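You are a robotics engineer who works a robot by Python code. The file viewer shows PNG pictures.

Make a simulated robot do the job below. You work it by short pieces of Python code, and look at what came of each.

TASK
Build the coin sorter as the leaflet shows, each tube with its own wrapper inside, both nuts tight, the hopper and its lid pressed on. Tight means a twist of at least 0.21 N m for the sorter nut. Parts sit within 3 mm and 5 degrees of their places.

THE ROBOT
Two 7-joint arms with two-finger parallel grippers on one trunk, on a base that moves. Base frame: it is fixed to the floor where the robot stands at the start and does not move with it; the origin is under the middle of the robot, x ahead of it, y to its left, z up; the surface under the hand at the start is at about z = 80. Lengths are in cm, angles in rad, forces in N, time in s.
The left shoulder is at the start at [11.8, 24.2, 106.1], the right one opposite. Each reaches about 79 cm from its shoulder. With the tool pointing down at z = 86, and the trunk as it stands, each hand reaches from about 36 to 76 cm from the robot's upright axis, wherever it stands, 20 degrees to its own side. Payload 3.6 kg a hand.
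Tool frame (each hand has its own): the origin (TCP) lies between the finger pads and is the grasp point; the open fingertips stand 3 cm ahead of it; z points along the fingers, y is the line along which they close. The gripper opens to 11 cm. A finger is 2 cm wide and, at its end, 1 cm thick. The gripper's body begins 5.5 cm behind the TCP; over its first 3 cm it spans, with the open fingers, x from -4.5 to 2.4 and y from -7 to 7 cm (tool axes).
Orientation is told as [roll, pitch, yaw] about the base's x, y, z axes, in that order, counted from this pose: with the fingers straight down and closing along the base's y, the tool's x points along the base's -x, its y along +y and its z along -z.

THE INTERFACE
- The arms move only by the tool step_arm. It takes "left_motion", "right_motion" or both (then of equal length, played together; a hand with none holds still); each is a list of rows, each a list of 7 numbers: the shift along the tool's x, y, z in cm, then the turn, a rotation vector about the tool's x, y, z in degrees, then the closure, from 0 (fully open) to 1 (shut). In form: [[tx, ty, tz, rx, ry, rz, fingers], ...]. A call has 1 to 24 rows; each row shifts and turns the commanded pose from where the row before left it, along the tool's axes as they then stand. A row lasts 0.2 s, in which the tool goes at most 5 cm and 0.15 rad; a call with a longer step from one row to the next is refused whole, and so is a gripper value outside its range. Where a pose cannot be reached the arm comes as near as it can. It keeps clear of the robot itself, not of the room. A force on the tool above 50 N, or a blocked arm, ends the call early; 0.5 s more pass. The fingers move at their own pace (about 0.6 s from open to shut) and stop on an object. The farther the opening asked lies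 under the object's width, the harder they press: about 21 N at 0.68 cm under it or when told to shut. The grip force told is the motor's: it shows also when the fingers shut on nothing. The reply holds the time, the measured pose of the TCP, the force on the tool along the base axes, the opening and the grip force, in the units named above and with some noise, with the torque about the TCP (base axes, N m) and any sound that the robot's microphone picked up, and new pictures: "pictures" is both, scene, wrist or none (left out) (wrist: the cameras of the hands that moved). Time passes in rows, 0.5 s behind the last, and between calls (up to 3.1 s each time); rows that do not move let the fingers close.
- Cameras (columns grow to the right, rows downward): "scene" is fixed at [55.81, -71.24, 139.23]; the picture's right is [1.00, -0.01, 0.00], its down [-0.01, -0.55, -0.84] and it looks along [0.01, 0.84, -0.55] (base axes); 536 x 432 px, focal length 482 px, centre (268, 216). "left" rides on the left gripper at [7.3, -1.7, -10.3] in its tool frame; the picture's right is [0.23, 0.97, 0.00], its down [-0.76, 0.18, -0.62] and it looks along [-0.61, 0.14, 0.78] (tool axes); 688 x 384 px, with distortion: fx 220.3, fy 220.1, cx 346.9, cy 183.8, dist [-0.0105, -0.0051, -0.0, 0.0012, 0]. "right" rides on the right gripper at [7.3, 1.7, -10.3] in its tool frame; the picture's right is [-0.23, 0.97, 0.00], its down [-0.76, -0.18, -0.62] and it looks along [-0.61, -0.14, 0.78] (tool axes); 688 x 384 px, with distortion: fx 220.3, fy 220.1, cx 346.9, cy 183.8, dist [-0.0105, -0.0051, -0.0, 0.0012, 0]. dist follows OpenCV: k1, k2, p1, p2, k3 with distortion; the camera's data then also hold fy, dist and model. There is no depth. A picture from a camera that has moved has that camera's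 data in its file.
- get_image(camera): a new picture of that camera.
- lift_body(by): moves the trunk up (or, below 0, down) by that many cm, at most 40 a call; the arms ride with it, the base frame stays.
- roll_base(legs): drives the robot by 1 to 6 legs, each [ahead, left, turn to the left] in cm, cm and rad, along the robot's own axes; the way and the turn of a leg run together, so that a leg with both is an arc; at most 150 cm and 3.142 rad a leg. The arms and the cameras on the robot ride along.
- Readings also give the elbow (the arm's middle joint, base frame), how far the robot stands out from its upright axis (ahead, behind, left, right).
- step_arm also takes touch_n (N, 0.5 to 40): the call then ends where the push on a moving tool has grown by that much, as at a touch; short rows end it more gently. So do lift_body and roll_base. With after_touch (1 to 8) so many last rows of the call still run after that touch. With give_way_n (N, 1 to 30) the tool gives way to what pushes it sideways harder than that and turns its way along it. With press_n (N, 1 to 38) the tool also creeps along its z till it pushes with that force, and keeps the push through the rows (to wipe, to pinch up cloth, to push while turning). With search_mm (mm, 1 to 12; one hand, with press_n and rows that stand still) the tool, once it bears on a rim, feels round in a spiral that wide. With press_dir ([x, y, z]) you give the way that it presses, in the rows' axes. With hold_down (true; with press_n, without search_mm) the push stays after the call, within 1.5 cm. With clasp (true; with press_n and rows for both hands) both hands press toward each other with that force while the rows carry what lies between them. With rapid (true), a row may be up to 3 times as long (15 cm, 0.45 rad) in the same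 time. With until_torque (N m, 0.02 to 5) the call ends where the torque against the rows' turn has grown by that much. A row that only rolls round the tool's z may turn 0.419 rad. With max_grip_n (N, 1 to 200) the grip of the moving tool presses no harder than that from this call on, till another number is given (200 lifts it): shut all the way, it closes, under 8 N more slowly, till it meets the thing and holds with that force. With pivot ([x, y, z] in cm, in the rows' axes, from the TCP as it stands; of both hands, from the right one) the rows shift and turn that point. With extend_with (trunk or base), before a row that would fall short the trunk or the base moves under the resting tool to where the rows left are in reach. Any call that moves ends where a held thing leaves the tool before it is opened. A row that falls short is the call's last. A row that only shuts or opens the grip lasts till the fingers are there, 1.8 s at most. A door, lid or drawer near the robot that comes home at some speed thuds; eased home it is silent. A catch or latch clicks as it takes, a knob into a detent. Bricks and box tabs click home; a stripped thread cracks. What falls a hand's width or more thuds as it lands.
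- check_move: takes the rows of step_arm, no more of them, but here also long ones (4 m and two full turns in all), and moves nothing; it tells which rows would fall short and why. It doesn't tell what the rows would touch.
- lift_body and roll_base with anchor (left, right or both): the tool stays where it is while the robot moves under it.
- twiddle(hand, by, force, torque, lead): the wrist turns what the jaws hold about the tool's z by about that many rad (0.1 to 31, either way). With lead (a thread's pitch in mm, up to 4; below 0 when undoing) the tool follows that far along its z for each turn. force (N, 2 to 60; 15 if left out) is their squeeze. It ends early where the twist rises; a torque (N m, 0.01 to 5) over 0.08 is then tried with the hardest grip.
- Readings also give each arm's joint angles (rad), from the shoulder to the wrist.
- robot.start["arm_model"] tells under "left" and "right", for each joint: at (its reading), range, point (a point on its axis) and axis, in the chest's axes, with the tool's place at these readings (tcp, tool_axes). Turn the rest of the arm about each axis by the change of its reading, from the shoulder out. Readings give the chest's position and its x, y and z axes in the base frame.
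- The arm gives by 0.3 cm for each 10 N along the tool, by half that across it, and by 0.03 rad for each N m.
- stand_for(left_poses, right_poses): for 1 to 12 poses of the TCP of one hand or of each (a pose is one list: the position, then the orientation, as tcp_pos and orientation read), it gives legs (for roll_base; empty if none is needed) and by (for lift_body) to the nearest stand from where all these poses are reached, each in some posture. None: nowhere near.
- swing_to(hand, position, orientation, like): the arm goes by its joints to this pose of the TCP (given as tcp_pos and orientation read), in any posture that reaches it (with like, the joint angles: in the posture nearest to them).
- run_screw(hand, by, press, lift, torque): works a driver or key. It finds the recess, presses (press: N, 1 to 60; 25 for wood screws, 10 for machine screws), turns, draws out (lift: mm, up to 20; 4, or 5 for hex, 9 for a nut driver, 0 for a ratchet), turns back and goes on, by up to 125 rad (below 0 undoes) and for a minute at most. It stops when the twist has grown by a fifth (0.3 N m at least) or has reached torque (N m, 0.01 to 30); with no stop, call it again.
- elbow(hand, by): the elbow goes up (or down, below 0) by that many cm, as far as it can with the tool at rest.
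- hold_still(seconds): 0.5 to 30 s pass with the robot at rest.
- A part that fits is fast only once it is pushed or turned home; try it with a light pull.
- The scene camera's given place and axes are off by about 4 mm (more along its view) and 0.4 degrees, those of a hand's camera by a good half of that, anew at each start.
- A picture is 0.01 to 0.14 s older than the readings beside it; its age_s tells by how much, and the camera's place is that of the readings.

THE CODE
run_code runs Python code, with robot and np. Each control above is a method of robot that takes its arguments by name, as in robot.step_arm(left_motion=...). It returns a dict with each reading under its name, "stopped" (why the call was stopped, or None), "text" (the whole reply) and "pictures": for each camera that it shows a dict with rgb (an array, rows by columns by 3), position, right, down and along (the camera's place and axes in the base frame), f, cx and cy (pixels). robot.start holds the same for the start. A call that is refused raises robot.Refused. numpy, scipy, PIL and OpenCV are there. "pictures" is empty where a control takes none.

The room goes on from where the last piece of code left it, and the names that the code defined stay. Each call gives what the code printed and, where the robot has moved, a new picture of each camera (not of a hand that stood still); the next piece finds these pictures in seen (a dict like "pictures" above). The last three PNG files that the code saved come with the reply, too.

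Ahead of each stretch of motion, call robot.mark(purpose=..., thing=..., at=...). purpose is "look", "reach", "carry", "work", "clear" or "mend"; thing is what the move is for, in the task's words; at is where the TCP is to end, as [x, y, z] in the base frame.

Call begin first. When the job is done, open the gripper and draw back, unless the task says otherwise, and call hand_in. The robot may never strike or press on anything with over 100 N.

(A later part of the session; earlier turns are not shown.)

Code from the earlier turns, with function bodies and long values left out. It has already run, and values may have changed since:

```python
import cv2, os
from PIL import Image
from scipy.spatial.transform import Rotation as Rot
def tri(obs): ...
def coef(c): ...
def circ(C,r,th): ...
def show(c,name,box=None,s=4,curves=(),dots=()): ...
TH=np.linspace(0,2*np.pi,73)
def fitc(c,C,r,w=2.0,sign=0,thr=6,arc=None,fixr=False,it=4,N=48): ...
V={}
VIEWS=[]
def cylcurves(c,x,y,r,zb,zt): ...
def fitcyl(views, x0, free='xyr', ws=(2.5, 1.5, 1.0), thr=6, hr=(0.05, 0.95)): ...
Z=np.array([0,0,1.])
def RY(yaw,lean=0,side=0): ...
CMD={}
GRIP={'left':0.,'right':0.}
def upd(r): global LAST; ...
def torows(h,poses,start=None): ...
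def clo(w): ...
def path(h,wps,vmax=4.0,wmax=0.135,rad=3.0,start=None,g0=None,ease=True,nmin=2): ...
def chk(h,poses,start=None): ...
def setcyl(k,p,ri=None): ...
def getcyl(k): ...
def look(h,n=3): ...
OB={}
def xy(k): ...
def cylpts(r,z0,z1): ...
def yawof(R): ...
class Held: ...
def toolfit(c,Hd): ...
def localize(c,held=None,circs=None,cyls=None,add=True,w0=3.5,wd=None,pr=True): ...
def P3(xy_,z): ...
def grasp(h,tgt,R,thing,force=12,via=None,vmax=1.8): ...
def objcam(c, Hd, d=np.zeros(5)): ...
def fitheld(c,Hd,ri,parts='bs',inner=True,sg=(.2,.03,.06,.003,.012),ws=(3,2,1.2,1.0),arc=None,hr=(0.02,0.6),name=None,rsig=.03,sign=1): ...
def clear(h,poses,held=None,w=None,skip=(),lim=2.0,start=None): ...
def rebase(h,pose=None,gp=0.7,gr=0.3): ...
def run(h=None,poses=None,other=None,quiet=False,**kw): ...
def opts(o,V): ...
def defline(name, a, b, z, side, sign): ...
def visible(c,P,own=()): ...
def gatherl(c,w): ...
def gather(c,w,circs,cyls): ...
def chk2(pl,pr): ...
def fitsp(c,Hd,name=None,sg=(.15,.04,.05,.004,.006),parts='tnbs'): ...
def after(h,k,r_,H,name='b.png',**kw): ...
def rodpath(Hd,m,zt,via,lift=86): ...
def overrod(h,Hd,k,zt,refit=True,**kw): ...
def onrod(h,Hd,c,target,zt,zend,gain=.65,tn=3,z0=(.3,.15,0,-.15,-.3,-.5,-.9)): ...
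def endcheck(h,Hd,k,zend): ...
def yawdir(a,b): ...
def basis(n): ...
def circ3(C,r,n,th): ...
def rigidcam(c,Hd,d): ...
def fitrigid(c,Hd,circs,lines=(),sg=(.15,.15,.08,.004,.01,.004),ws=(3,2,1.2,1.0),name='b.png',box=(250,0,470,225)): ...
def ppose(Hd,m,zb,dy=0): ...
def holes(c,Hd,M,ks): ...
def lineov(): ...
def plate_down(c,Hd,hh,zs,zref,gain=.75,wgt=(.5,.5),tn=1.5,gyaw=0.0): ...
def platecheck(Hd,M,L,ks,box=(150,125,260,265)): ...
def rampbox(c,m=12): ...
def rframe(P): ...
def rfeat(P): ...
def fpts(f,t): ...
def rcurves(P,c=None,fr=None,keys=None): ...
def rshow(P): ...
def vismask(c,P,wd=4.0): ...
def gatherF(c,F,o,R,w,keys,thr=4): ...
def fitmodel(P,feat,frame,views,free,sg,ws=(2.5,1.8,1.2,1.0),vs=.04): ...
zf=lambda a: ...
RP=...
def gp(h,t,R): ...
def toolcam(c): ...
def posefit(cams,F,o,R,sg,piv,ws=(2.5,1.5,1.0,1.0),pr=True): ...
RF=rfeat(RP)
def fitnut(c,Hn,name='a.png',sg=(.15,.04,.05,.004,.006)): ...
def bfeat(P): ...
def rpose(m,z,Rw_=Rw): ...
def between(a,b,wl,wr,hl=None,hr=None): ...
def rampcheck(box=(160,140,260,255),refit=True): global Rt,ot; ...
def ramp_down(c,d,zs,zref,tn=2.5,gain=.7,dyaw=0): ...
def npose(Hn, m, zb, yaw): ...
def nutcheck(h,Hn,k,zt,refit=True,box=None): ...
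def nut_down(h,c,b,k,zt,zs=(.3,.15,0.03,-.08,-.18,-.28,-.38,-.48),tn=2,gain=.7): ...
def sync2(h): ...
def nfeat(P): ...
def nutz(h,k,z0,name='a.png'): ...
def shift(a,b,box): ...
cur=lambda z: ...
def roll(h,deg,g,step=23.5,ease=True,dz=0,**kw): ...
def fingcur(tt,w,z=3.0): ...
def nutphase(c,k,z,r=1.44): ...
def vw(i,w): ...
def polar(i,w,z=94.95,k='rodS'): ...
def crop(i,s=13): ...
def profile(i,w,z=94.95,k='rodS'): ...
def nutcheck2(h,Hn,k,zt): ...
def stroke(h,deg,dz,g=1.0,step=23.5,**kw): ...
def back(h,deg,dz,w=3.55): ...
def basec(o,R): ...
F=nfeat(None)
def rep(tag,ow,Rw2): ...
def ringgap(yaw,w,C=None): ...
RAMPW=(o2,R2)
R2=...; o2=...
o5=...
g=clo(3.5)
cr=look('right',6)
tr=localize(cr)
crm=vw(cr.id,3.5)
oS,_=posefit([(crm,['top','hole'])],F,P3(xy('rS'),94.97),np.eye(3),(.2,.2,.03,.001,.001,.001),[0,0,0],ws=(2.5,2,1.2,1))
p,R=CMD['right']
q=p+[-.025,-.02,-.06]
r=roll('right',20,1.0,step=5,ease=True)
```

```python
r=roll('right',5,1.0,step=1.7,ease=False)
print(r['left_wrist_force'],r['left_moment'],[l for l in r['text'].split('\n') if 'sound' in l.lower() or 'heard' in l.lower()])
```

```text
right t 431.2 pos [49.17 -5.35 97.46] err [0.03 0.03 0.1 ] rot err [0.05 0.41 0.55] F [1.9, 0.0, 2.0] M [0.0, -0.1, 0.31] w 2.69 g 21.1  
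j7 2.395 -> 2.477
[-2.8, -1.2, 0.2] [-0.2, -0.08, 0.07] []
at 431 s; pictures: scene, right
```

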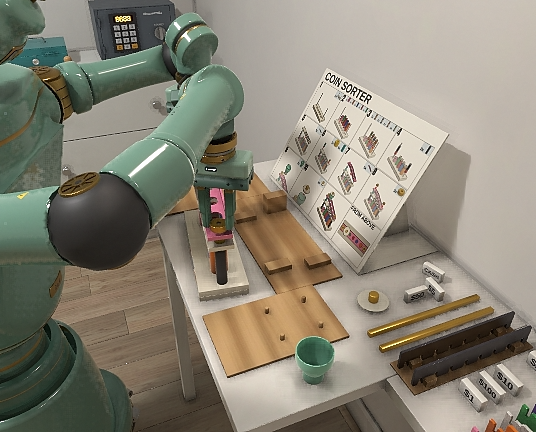

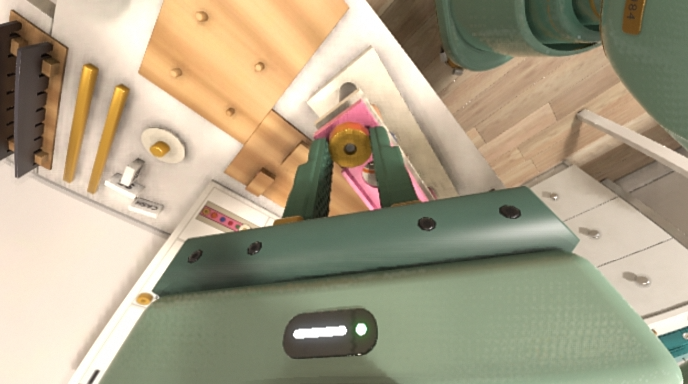

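```python
cr=look('right',6); tr=localize(cr); im=nutphase(vw(cr.id,2.69),'rS',94.97); print(tr[0])
Image.fromarray(np.hstack([cv2.resize(im,(600,600)),cv2.resize(show(cr,None,(300,105,400,205),6,fingcur(tr,2.69)),(600,600))])).save('c.png')
print({k:V[k] for k in V if k.startswith('hop') or k.startswith('lid')})
HC=np.array([63.8,-24.38,83]); ims=[]
HV=[87,91,97,103,109,113,115,122]
for i in HV:
    cc=VIEWS[i]; u=cc.proj(HC); hw=max(40,int(4.6*220/np.linalg.norm(cc.t-HC)*1.6)); im=np.zeros((2*hw,2*hw,3),np.uint8); x0,y0=int(u[0])-hw,int(u[1])-hw
    pad=cv2.copyMakeBorder(cc.rgb,200,200,200,200,0); im=cv2.resize(pad[y0+200:y0+200+2*hw,x0+200:x0+200+2*hw],(420,420),interpolation=cv2.INTER_CUBIC); cv2.putText(im,str(i),(5,20),0,.7,(255,0,0),2); ims.append(im)
Image.fromarray(np.vstack([np.hstack(ims[:4]),np.hstack(ims[4:])])).save('a.png')
s=look('scene',10); Image.fromarray(np.hstack([show(s,None,(285,328,345,392),12),show(s,None,(345,270,405,334),12)])).save('b.png')
```

```text
loc R 150 d [0. 0. 0.] sd [0.058 0.044 0.059] {'rm_far': (40, 0.05), 'rm_end': (16, 0.08)}
150 corner phase 10.0 amp 0.02 n 112 hand yaw 78.9
[49.172 -5.344 97.455]
{'hop.x': np.float64(63.825180699530655), 'hop.y': np.float64(-24.35641444160822), 'hop.z': np.float64(85.4358130349914), 'hop.r': np.float64(2.6182494822837574)}
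at 431 s; pictures: c.png, a.png, b.png
```

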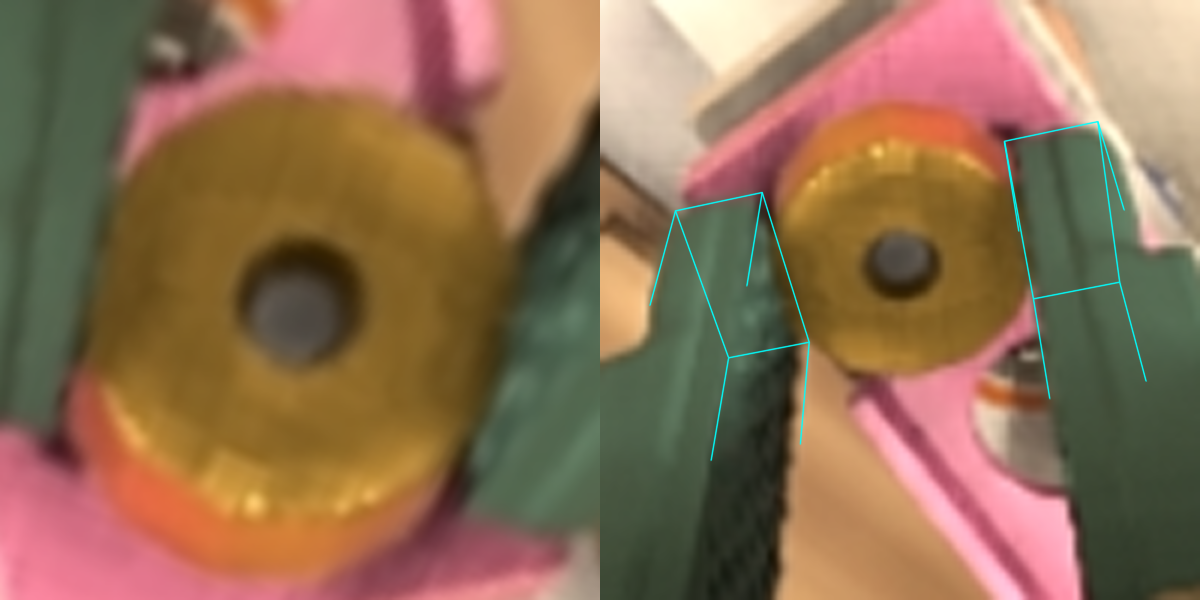

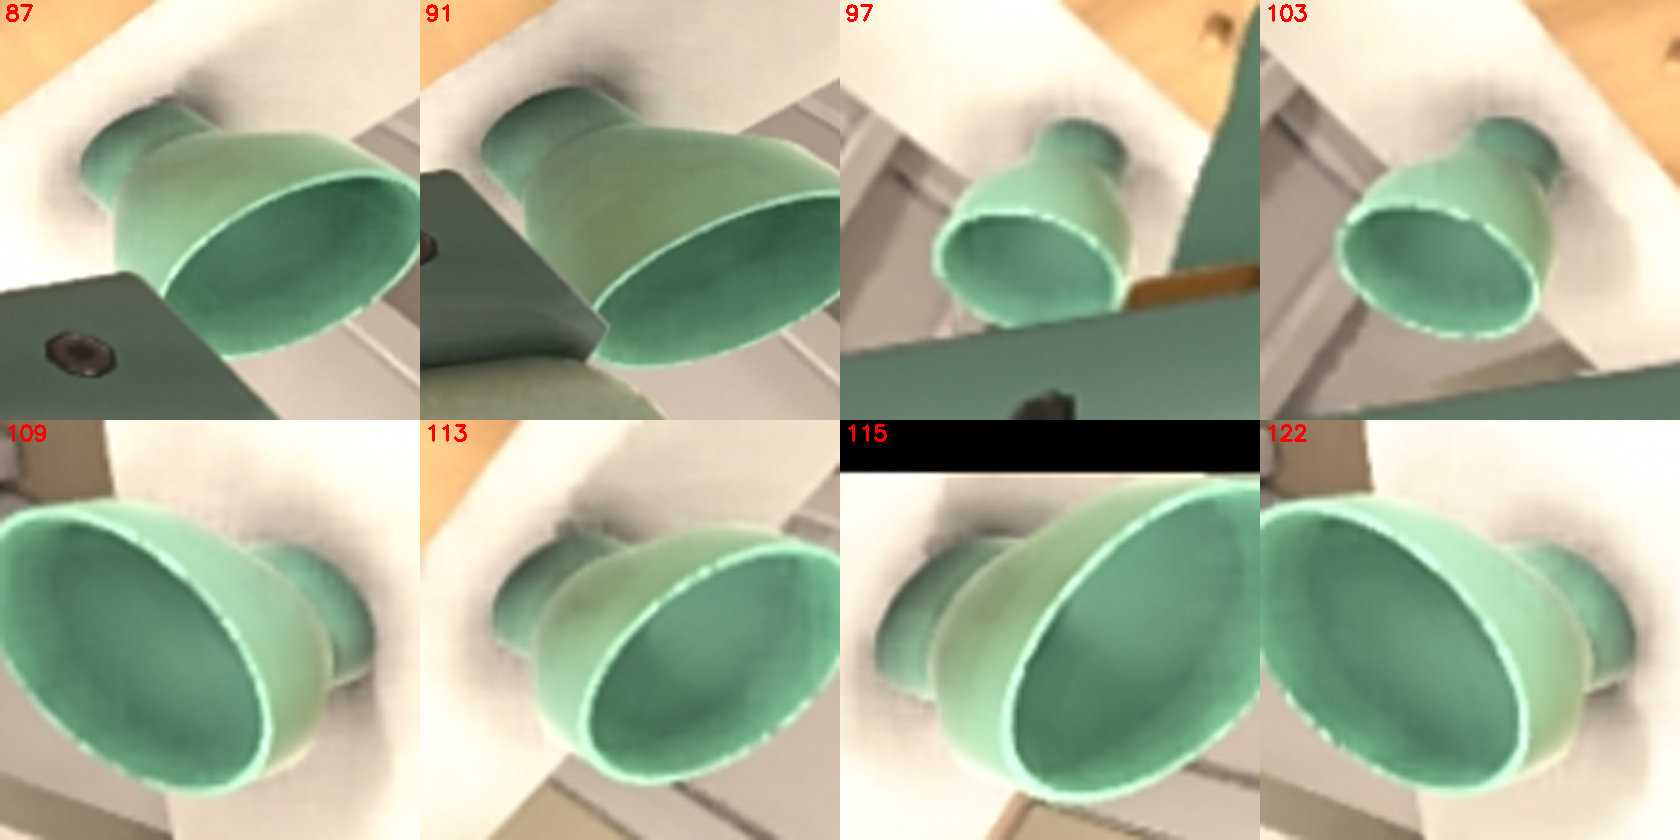

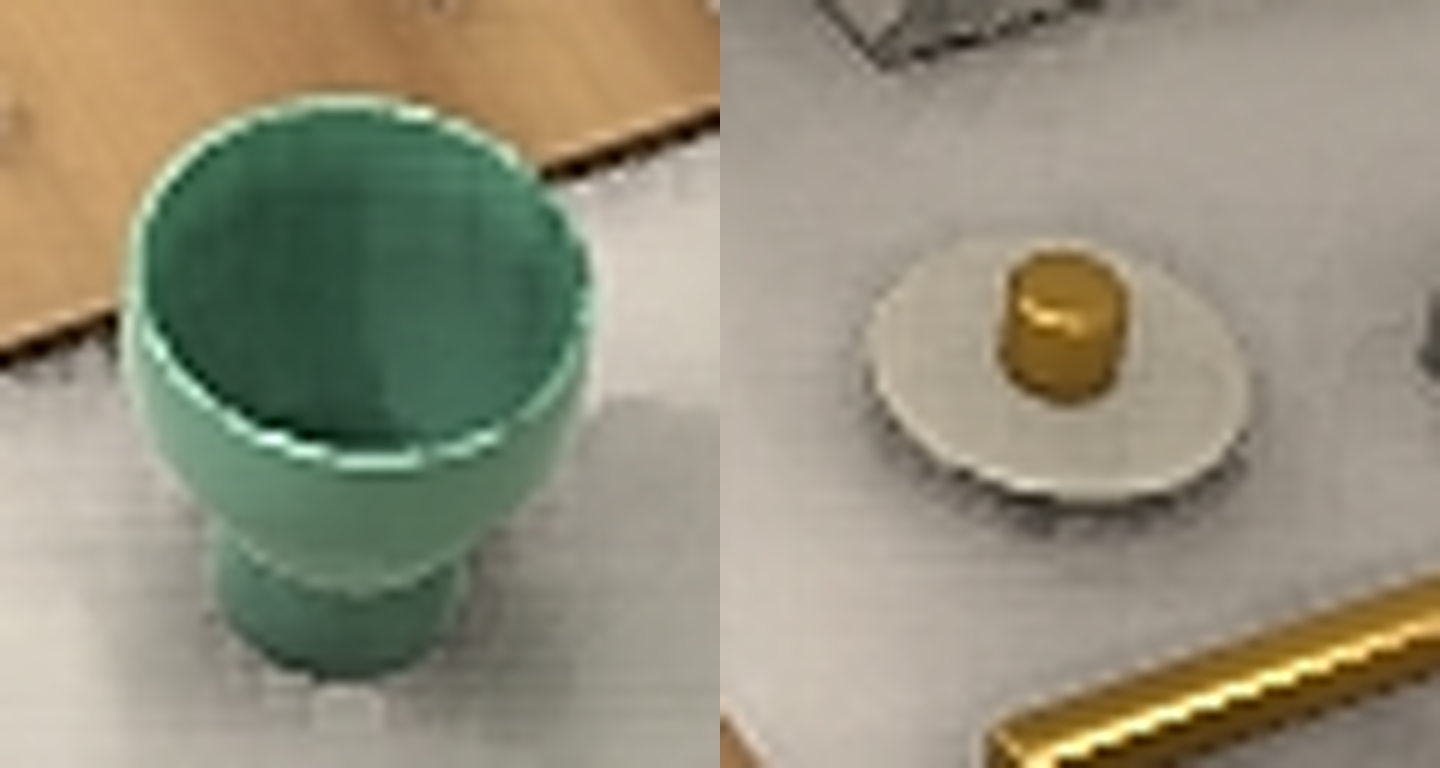

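```python
hv=[VIEWS[i] for i in (87,103,109,113,115,122)]+[s]
for c_ in hv: coef(c_)
up_,_,q=fitcyl([(c_,'ts') for c_ in hv],[63.82,-24.36,2.78,84.0,85.45],'xyrt',hr=(.3,.95)); print('upper',up_,q)
nk,_,q=fitcyl([(c_,'bs') for c_ in hv+[VIEWS[91],VIEWS[97]]],[up_[0],up_[1],1.6,79.95,81.0],'rb',hr=(.1,.8)); print('neck',nk,q)
lv=[VIEWS[i] for i in (78,79,84,85,109,111,122,127,130,150)]+[s]
C,e=tri([(VIEWS[78],np.array([568,126.])),(VIEWS[79],np.array([612,152.])),(s,np.array([373.3,294.3]))]); print('knob',C,e)
for c_ in lv: coef(c_)
kn,_,q=fitcyl([(c_,'tbs') for c_ in lv],[C[0],C[1],.85,C[2]-1.4,C[2]],'xyrbt',ws=(3,2,1.5,1)); print('knob',kn,q)
ds,_,q=fitcyl([(c_,'tn') for c_ in lv],[kn[0],kn[1],2.8,kn[3]-.15,kn[3]],'xyrt',ws=(3,2,1.5,1),thr=4); print('disc',ds,q)
def tile(cams,C,rad,cur,name,n=4):
    ims=[]
    for cc in cams:
        u=cc.proj(C); hw=int(np.abs(cc.proj(C+rad*np.vstack([np.eye(3),-np.eye(3)]))-u).max()*1.15)+3
        im=show(cc,None,(u[0]-hw,u[1]-hw,u[0]+hw,u[1]+hw),8,cur(cc)); ims.append(cv2.resize(im,(420,420),interpolation=cv2.INTER_AREA))
    while len(ims)%n: ims.append(0*ims[0])
    Image.fromarray(np.vstack([np.hstack(ims[i:i+n]) for i in range(0,len(ims),n)])).save(name)
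tile(hv+[VIEWS[91]],np.array([*up_[:2],83]),4.3,lambda c_:cylcurves(c_,*up_)+cylcurves(c_,*nk)[1:],'a.png')
tile([lv[i] for i in (0,1,3,4,5,7,9,10)],np.array([*kn[:2],81]),3.2,lambda c_:cylcurves(c_,*kn)+cylcurves(c_,*ds)[:1],'b.png')
```

```text
upper [ 63.83  -24.351   2.799  84.     85.32 ] (0.26, 0.86)
neck [ 63.83  -24.351   1.6    80.001  81.   ] (0.23, 0.8)
knob [75.767 -8.764 81.828] [[1.4, -0.2], [-0.9, 0.3], [-0.2, 0.2]]
knob [75.822 -8.893  0.883 80.64  81.994] (0.18, 0.95)
disc [75.777 -8.892  2.776 80.49  80.612] (0.2, 0.92)
at 431 s; pictures: a.png, b.png
```

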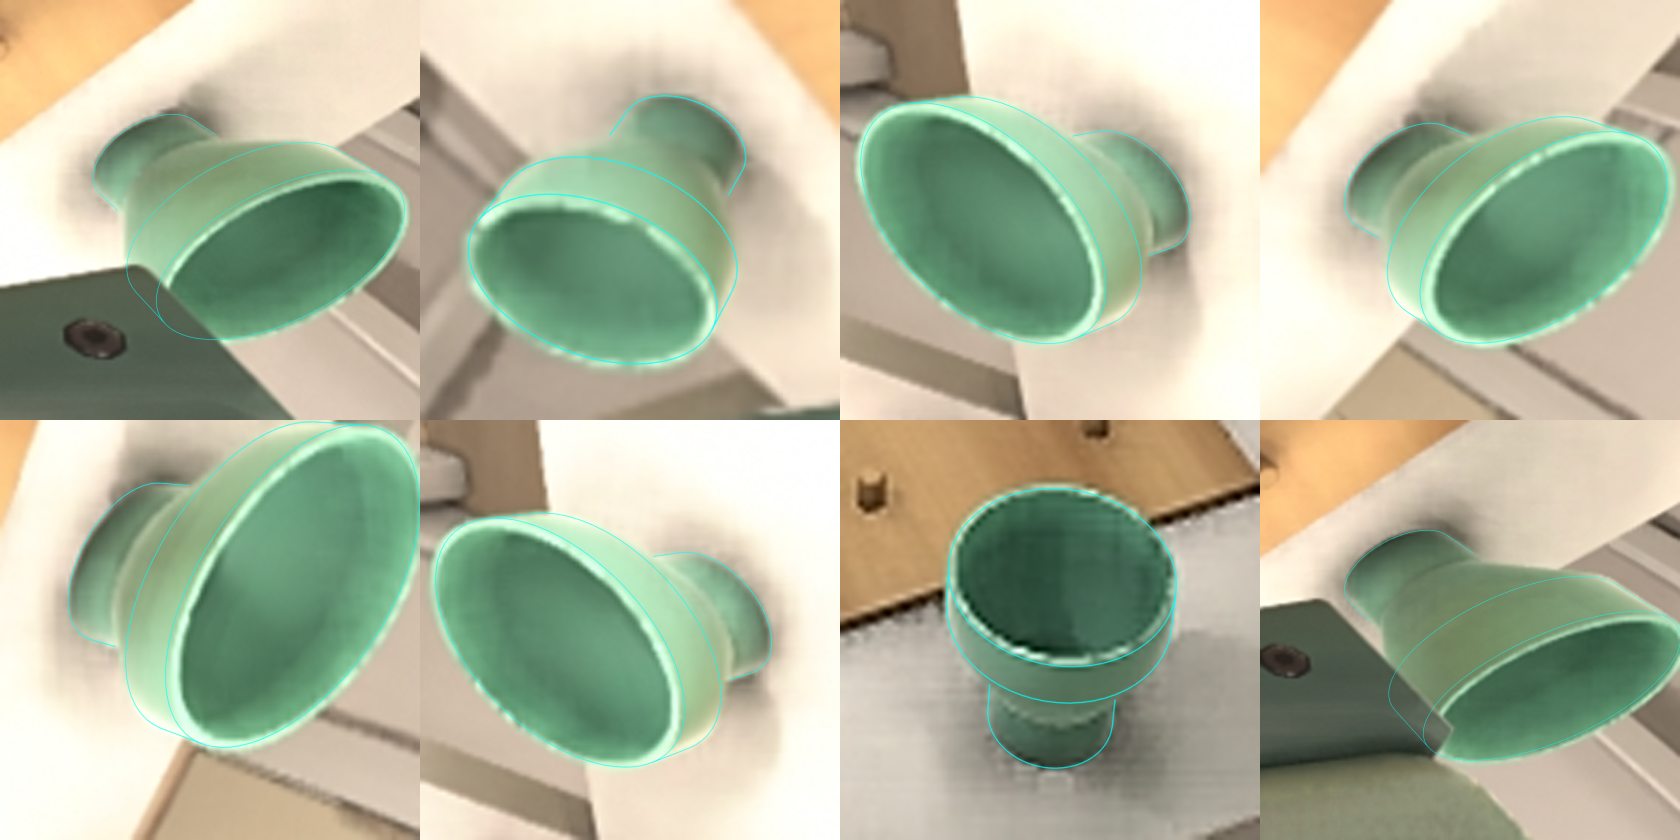

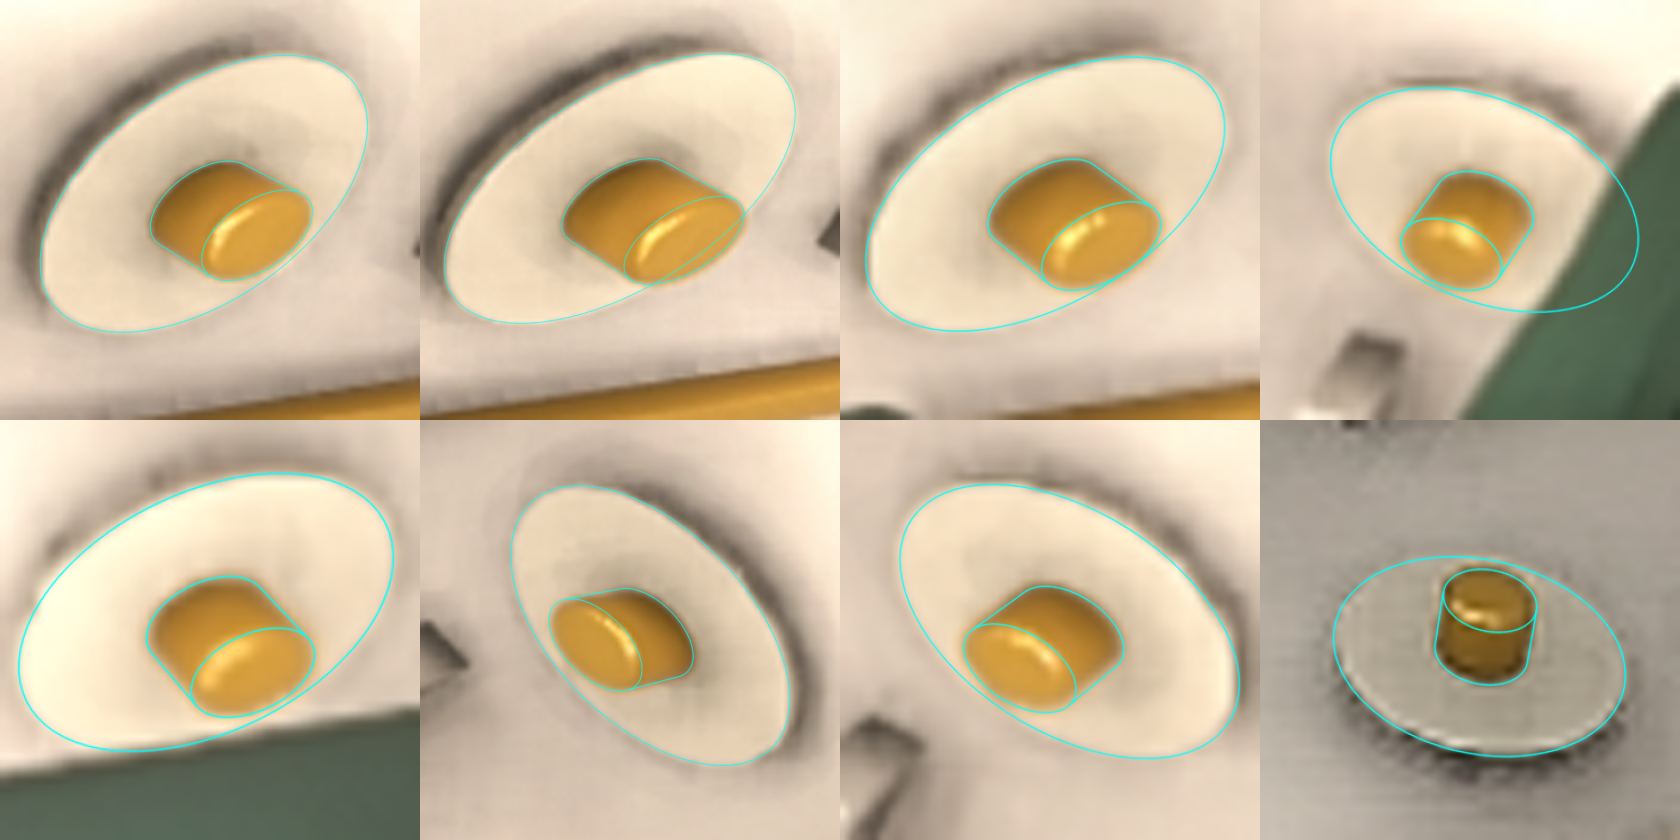

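```python
setcyl('hop',[63.83,-24.352,2.8,84.0,85.38],2.62); setcyl('knob',[75.80,-8.89,.88,80.63,82.0]); setcyl('disc',[75.80,-8.89,2.79,80.48,80.63])
for k in [k for k in OB if k[:2] in('rp','pl','t_','w_') or k in('kL','kS','rodS','rodL','tealL','yelS','nS')]: OB.pop(k)
V['rL.x'],V['rL.y']=43.95,17.08; U2=np.r_[(xy('rL')-xy('rS'))/np.linalg.norm(xy('rL')-xy('rS')),0]; W2=np.cross(U2,Z); YR2=np.degrees(np.arctan2(U2[1],U2[0]))-180; print(YR2,np.linalg.norm(xy('rL')-xy('rS')))
for i,a in enumerate(np.linspace(.4,22.6,14)): OB['rp%d'%i]=(*(xy('rS')+a*U2[:2]),2.2,93.44+np.clip(zf(a+1),0,3)+(.73 if a<21 else 0))
OB['nS']=(*xy('rS'),1.46,95.0); OB['nL']=(*xy('rL'),1.46,98.0); OB['hop']=(*xy('hop'),2.8,85.4); OB['lid']=(*xy('knob'),2.8,80.7); OB['knob']=(*xy('knob'),.9,82.0)
ring=xy('rS')+RP['ra']*U2[:2]; YH=YR2+180; Rh=RY(YH); print(ring)
p,R=CMD['right']; gH=P3(xy('hop'),86.3)
base=[(p+[0,0,3],R,.5),(gH+[0,0,5],Rh,.5),(gH,Rh,.5),(gH+[0,0,12],Rh,1.)]
chk('right',base+[(P3(xy('rS')+5*W2[:2],103),Rh,1.)])
for yw,ln in ((193,0),(193,10),(193,15),(193,20),(193,25)):
    Rl_=RY(yw,ln); t=P3(xy('knob'),81.0)-Rl_[:,2]*2.6
    print(yw,ln,end=' '); chk('right',[(p+[5,0,5],RY(130,ln/3),.5),(t+[0,0,6],Rl_,.5),(t,Rl_,.5)])
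```

```text
-76.90989842737805 23.03480862727755
[44.906 12.967]
every row is in reach
193 0 right hand would fall short: row 2, 3 (row 2: the arm is stretched; short by 7.4 cm and 0.332 rad; the last pose is in reach with the trunk moved by -15.0 cm; with extend_with the robot looks for a place from which the rows are in reach)
193 10 right hand would fall short: row 2, 3 (row 2: the arm is stretched; short by 3.0 cm and 0.122 rad; the last pose is in reach with the trunk moved by -5.0 cm; with extend_with the robot looks for a place from which the rows are in reach)
193 15 right hand would fall short: row 3 (row 3: the arm is stretched; short by 1.0 cm and 0.0 rad; another posture of the arm reaches the last pose; with extend_with the robot looks for a place from which the rows are in reach)
193 20 every row is in reach
193 25 every row is in reach
at 431 s; pictures: scene
```

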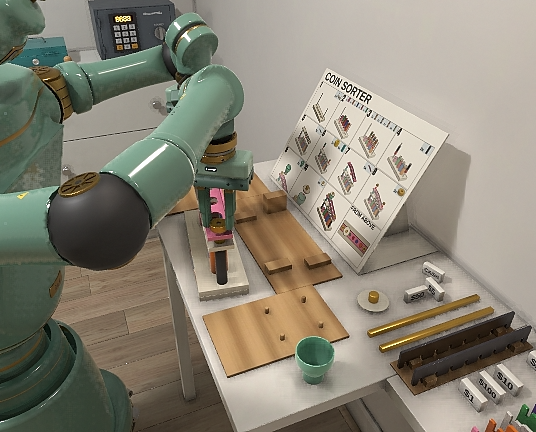

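```python
pr_,Rr_=CMD['right']; pl,Rl=CMD['left']; g=clo(3.45)
robot.mark(purpose='clear',thing='nuts',at=(pr_+[0,0,2.4]).tolist())
a=[(pl,Rl,g)]+[(pl+[0,0,z],Rl,g) for z in (.6,1.7,3.2)]; b=[(pr_,Rr_,g)]+[(pr_+[0,0,z],Rr_,g) for z in (.5,1.3,2.4)]
hov=P3(xy('hop'),90.3)
psr=path('right',[(np.array([55,-13,101.]),RY(90),clo(5.5)),(hov+[0,0,4],Rh,clo(7.2)),(hov,Rh,clo(7.2))],start=b[-1][:2],g0=g)
psl=path('left',[(np.array([43,27,105.]),Rl,g),(np.array([42,40,103.]),Rl,g)],start=a[-1][:2],g0=g)
clear('right',psr,start=b[-1][:2],w=6); clear('left',psl,start=a[-1][:2],w=3.5); chk2(a+psl,b+psr)
```

```text
clearance {'zmin/fing': 87.3, 'hop/fing': 1.91}
clearance {'zmin/fing': 100.0}
left hand would fall short: row 7, 8, 9, 10, 11, 12 (row 7: joint 5, 7 at its end (1 is at the shoulder); short by 3.6 cm and 0.0 rad; another posture of the arm reaches the last pose; with extend_with the robot looks for a place from which the rows are in reach)
at 431 s; pictures: scene
```

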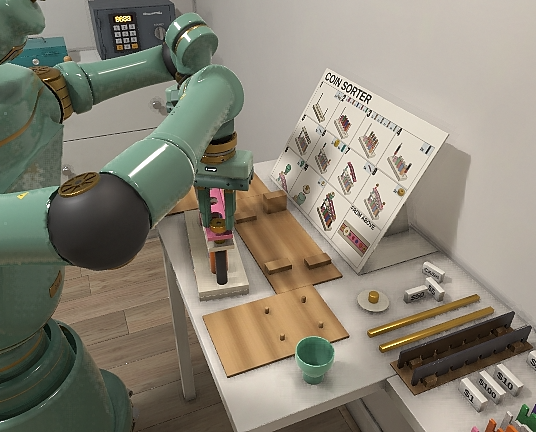

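```python
psl=path('left',[(np.array([44,27,103.5]),RY(92),g),(np.array([44,40,100.]),RY(125),g)],start=a[-1][:2],g0=g)
clear('left',psl,start=a[-1][:2],w=3.5)
rr=robot.check_move(left_motion=torows('left',(a+psl+[psl[-1]]*24)[:max(len(psl),len(psr))+4]),right_motion=torows('right',(b+psr+[psr[-1]]*24)[:max(len(psl),len(psr))+4])); print(rr['text'])
if 'every row' in rr['text']:
    run('left',a,other=('right',b),quiet=True)
    robot.mark(purpose='reach',thing='hopper',at=hov.tolist())
    r=run('left',psl,other=('right',psr))
    cr=look('right',5); tt=localize(cr); crm=vw(cr.id,7.2)
    HF=dict(ri=('c',np.zeros(3),2.62,Z),ro=('c',np.zeros(3),2.8,Z))
    q,_,e=fitcyl([(cr,'t')],getcyl('hop'),'xy',ws=(2.5,1.5,1)); f=fitc(cr,P3(xy('hop'),85.38),2.62,w=2.5,sign=1); print(q,e,f['C'],f['r'],f['frac'],'tool',tt[0])
    u=cr.proj(P3(xy('hop'),84)); show(cr,'a.png',(u[0]-100,u[1]-85,u[0]+100,u[1]+75),6,cylcurves(cr,*getcyl('hop'))+cylcurves(cr,*xy('hop'),1.6,79.95,81.3)[1:])
```

```text
clearance {'zmin/fing': 97.0}
every row is in reach
left t 435.1 pos [43.93 40.08 99.97] err [-0.07  0.08 -0.03] rot err [-0.06  0.17  0.45] F [0.2, -0.4, 0.2] M [0.02, 0.0, -0.03] w 3.43 g 0.0  
right t 435.1 pos [ 63.76 -24.41  90.04] err [-0.07 -0.06 -0.26] rot err [0.05 0.43 0.18] F [-0.2, 0.1, -0.8] M [-0.02, 0.0, -0.02] w 7.11 g 0.1  
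loc R 152 d [ 0.05  0.03 -0.06] sd [0.041 0.061 0.052] {'rm_far': (10, 0.04), 'rm_left': (19, 0.1)}
[ 63.858 -24.523   2.8    84.     85.38 ] (0.18, 0.79) [ 63.82  -24.329  85.38 ] 2.6400451399669453 0.75 tool [ 63.709 -24.432  90.109]
at 435 s; pictures: scene, right, left, a.png
```

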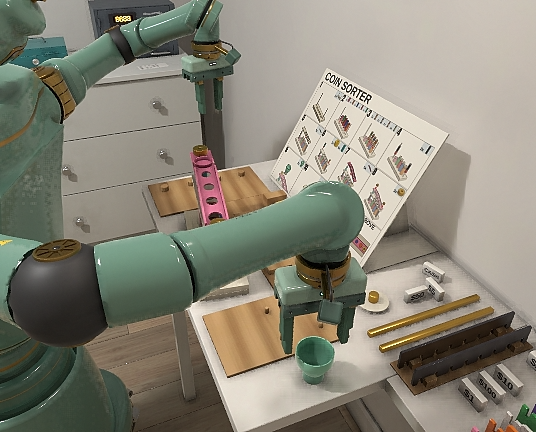

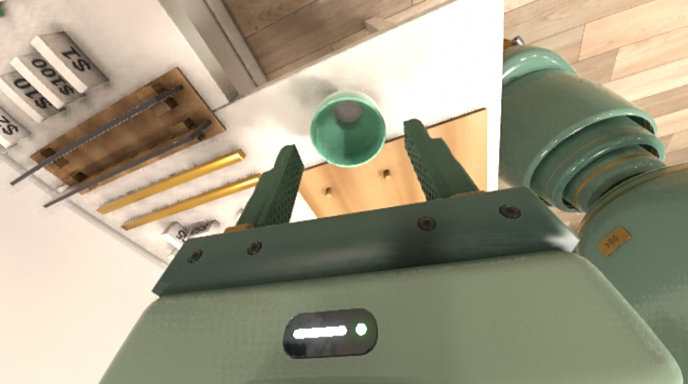

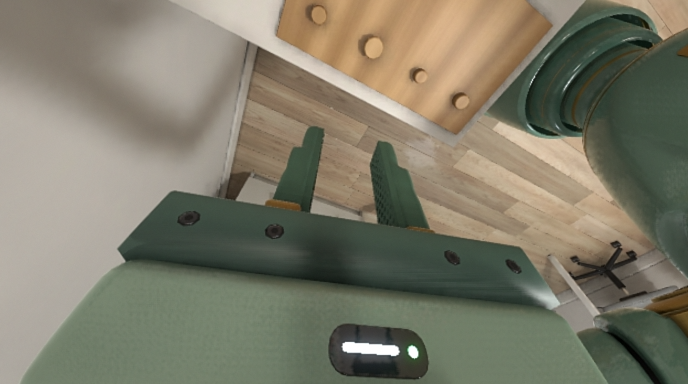

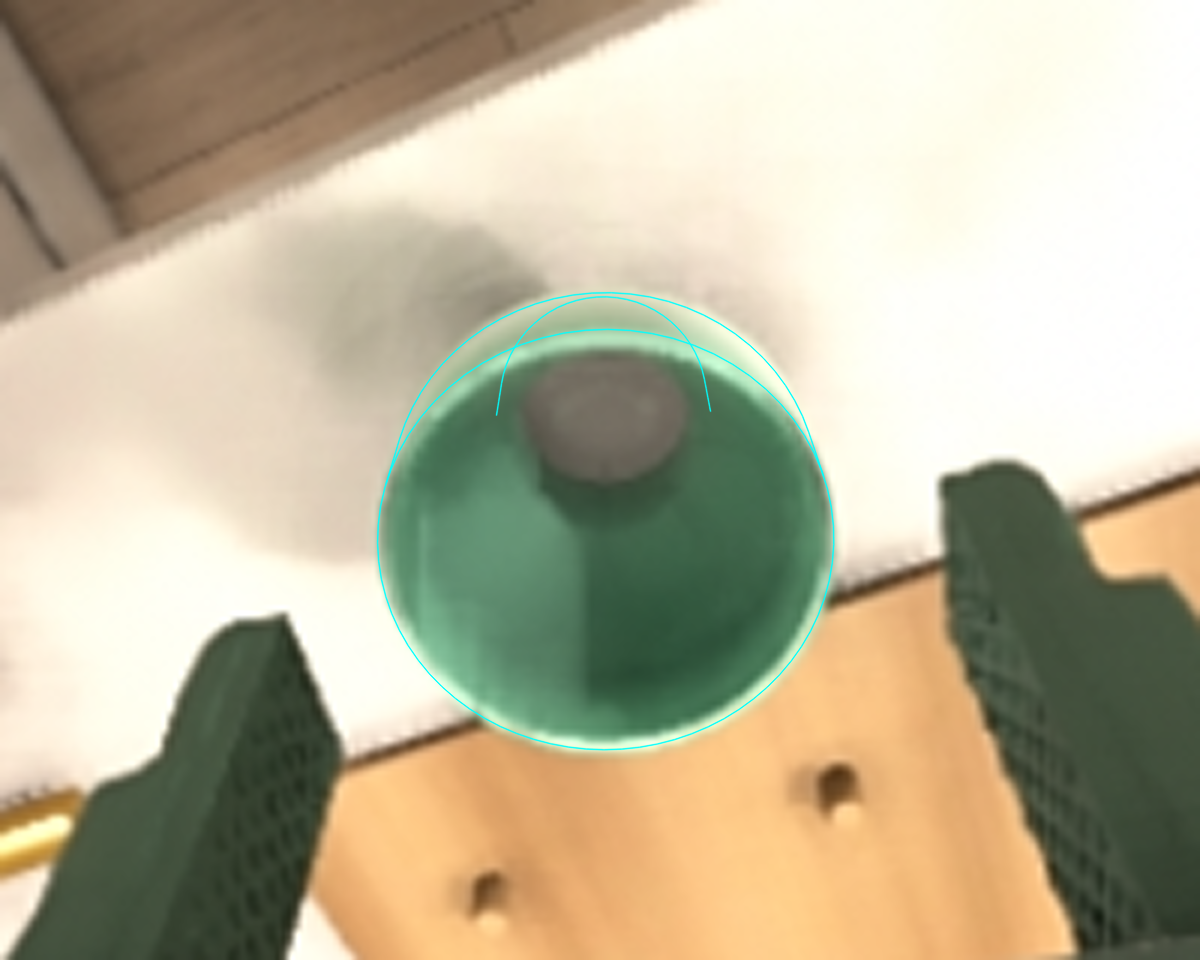

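```python
rebase('right',tt,.8,.8)
tH=P3(xy('hop')+[-.005,.01],86.35)
r=grasp('right',tH,Rh,'hopper',200)
cr=look('right',5); Hh=Held(CMD['right'],[*xy('hop'),85.38],2.8,1.4); tt=localize(cr,held=Hh.pts); print('seen-cmd',tt[0]-CMD['right'][0],np.degrees(Rot.from_matrix(tt[1]@CMD['right'][1].T).as_rotvec()))
Hh=Held(tt,[*xy('hop'),85.38],2.8,1.4); print(Hh.top); Hh.top[1]=0
def fithop(c,H,name='a.png',sg=(.15,.05,.05,.003,.004)):
    N=fitheld(c,H,2.63,parts='t',name=None,sg=sg,rsig=.02,ws=(2.5,1.5,1.0)); o,_=objcam(c,N,np.zeros(7))
    if name: show(o,name,(260,85,440,225),7,cylcurves(o,0,0,2.8,-1.4,0)+[circ([0,0,0],2.63,TH),circ([0,0,-5.43],1.6,TH),circ([0,0,-5.43],1.3,TH)])
    return N
Hh=fithop(cr,Hh); OB.pop('hop'); rebase('right',tt,.5,.5)
```

```text
right t 437.2 pos [ 63.72 -24.21  86.42] err [-0.1   0.13  0.07] rot err [ 0.02  0.26 -0.05] F [0.0, -0.4, 0.4] M [0.01, -0.01, -0.01] w 5.46 g 21.1  
loc R 153 d [-0.02 -0.    0.02] sd [0.052 0.08  0.066] {'rm_left': (20, 0.12)}
seen-cmd [-0.078  0.143  0.058] [ 0.024  0.26  -0.049]
[ 0.17  -0.051  1.027]
held top [ 0.068 -0.005  1.   ] bottom [ 0.07  -0.013  2.4  ] tilt [ 0.05 -0.  ] r 2.805 2.638 [31, 8]
at 437 s; pictures: scene, right, a.png
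```

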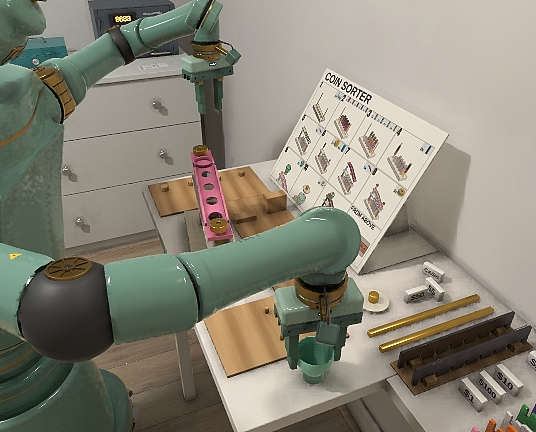

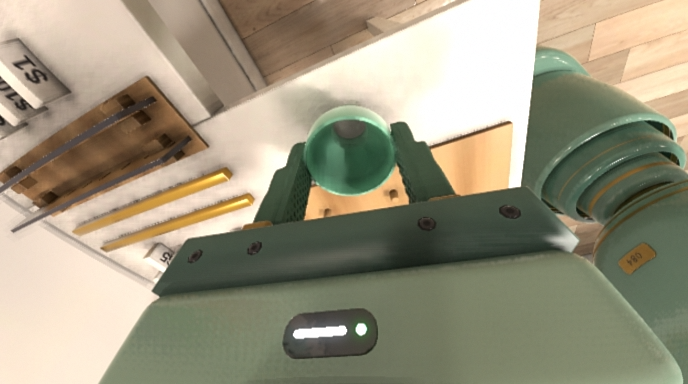

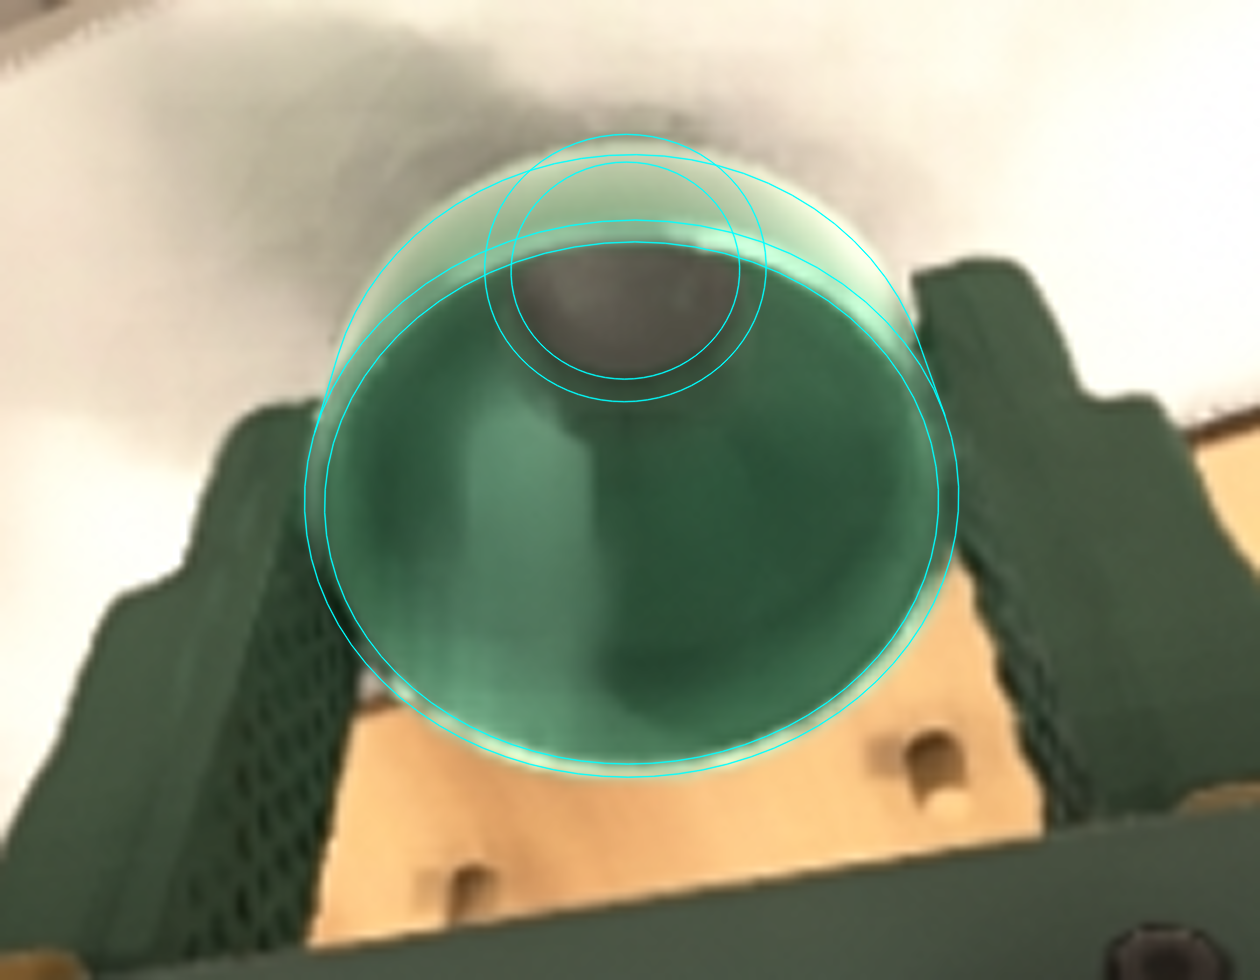

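```python
HH=5.43; Hh.pts=np.vstack([Hh.top+[0,0,z]+cylpts(r_,-.01,0) for z,r_ in ((0,2.8),(1.4,2.8),(2.2,2.55),(3,2.1),(3.8,1.6),(5.43,1.6))])
def hpose(m,zb): return P3(m,zb+HH)-Rh@Hh.top,Rh
p,R=CMD['right']
ps=path('right',[(p+[-.5,1.5,8],Rh),hpose(xy('rS')+7*U2[:2]+6*W2[:2],97.5),hpose(ring+.5*W2[:2]-2*U2[:2],100),hpose(ring,99.3),hpose(ring,98.5)],rad=3.5)+[(*hpose(ring,z),1.0) for z in (98.05,97.8,97.7)]
clear('right',ps,Hh.pts,w=5.5); print(len(ps)); rr=robot.check_move(right_motion=torows('right',ps)); print(rr['text'])
between([(*CMD['left'],.5)],ps[-3:],3.5,5.5,None,Hh.pts)
```

```text
clearance {'zmin/fing': 83.75, 'rp7/held': 1.99, 'rp8/held': 1.28, 'rp9/held': 0.53, 'rp10/held': 0.53, 'rp11/held': 0.53, 'rp12/held': 0.53, 'nL/held': 1.16, 'rp13/held': 1.26}
18
every row is in reach
between hands [14.6, 14.6, 14.6]
at 437 s; pictures: scene
```

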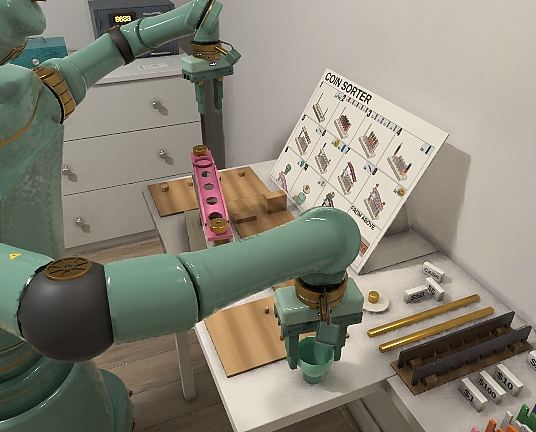

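```python
sR=look('scene',10); R0_=np.stack([U2,np.cross(Z,U2),Z],1); o0=P3(xy('rS')-.1*W2[:2],93.43)
o6,R6=posefit([(sR,['h0','h1','h2','h3','ro','hi_n','hi_f','rail_on','rail_of','end0'])],RF,o0,R0_,(.1,.15,.02,.002,.002,.01),[11,0,1.5]); print('ring by scene',o6+R6@[RP['ra'],0,3])
robot.mark(purpose='carry',thing='hopper',at=hpose(ring,96.42)[0].tolist())
r=run('right',ps)
def hopcheck(name='a.png'):
    global Hh,RAMPW
    c=look('right',6); pts=Hh.pts; tt=localize(c,pts); N=fithop(c,Hh,None,sg=(.05,.03,.15,.002,.004))
    o4,R4=posefit([(c,['h1','h2','h3','ro','ri','hi_n','hi_f','rail_on','rail_of','rail_in','rail_if','k1'])],RF,o0,R0_,(.2,.2,.03,.003,.002,.006),[16,0,3]); C=o4+R4@[RP['ra'],0,3]
    top,up=toolfit(c,N); b=top-HH*up; print('ring',C.round(3),'foot-ring',(b-C).round(3),'u,v',round((b-C)@U2,3),round((b-C)@W2,3),'tilt',np.degrees(up[:2]).round(2),'seen-cmd',(tt[0]-CMD['right'][0]).round(2))
    cur=[circ(top,2.8,TH),circ(b,1.6,TH),circ(b,1.3,TH)]+[(q,(255,255,0)) for q in rcurves(RP,c,(o4,R4),keys=['h2','h3','ro','ri','hi_n','hi_f','rail_on','rail_of'])]
    Image.fromarray(np.hstack([show(c,None,(285,20,415,205),6,cur),show(c,None,(285,20,415,205),6)])).save(name)
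    s=look('scene',10); u=s.proj(C+[0,0,2]); bx=(u[0]-25,u[1]-25,u[0]+25,u[1]+25)
    Image.fromarray(np.hstack([show(s,None,bx,12,cur[:2]+[(q,(255,255,0)) for q in rcurves(RP,s,(o4,R4),keys=['h3','ro'])]),show(s,None,bx,12)])).save('b.png')
    return c,N,b,C
cr,N,b,C=hopcheck()
```

```text
d [-0.059 -0.007 -0.003] [-0.01 -0.02 -0.56] sd [0.037 0.01  0.019] [0.11 0.09 0.08] [('h0', 35, 0.14), ('h1', 40, 0.09), ('h2', 40, 0.07), ('h3', 40, 0.13), ('ro', 37, 0.32), ('hi_n', 30, 0.15), ('hi_f', 30, 0.13), ('rail_on', 30, 0.31), ('rail_of', 28, 0.1), ('end0', 27, 0.34)]
ring by scene [44.904 12.905 96.43 ]
right t 441.0 pos [ 44.97  13.11 104.06] err [ 0.09  0.08 -0.07] rot err [ 0.    0.19 -0.02] F [-0.4, 0.6, -0.3] M [-0.02, -0.04, -0.02] w 5.46 g 21.1  
loc R 155 d [-0.02  0.03  0.  ] sd [0.042 0.039 0.069] {'mm_far': (23, 0.15), 'b11': (23, 0.05), 'b12': (40, 0.09), 'b13': (22, 0.09)}
held top [ 0.081 -0.003  0.982] bottom [ 0.083 -0.01   2.381] tilt [-0.    0.01] r 2.797 2.639 [24, 14]
d [ 0.017 -0.078 -0.027] [-0.06  0.02 -0.48] sd [0.007 0.005 0.023] [0.17 0.11 0.11] [('h2', 23, 0.22), ('h3', 40, 0.17), ('ro', 5, 0.42), ('ri', 6, 0.65), ('hi_n', 7, 0.35), ('rail_on', 9, 0.18), ('rail_of', 11, 0.32), ('rail_in', 9, 0.46), ('rail_if', 11, 0.1), ('k1', 24, 0.79)]
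ring [44.904 12.985 96.402] foot-ring [0.122 0.075 1.267] u,v 0.046 0.136 tilt [-0.12  0.01] seen-cmd [ 0.11  0.11 -0.05]
at 441 s; pictures: scene, right, a.png, b.png
```

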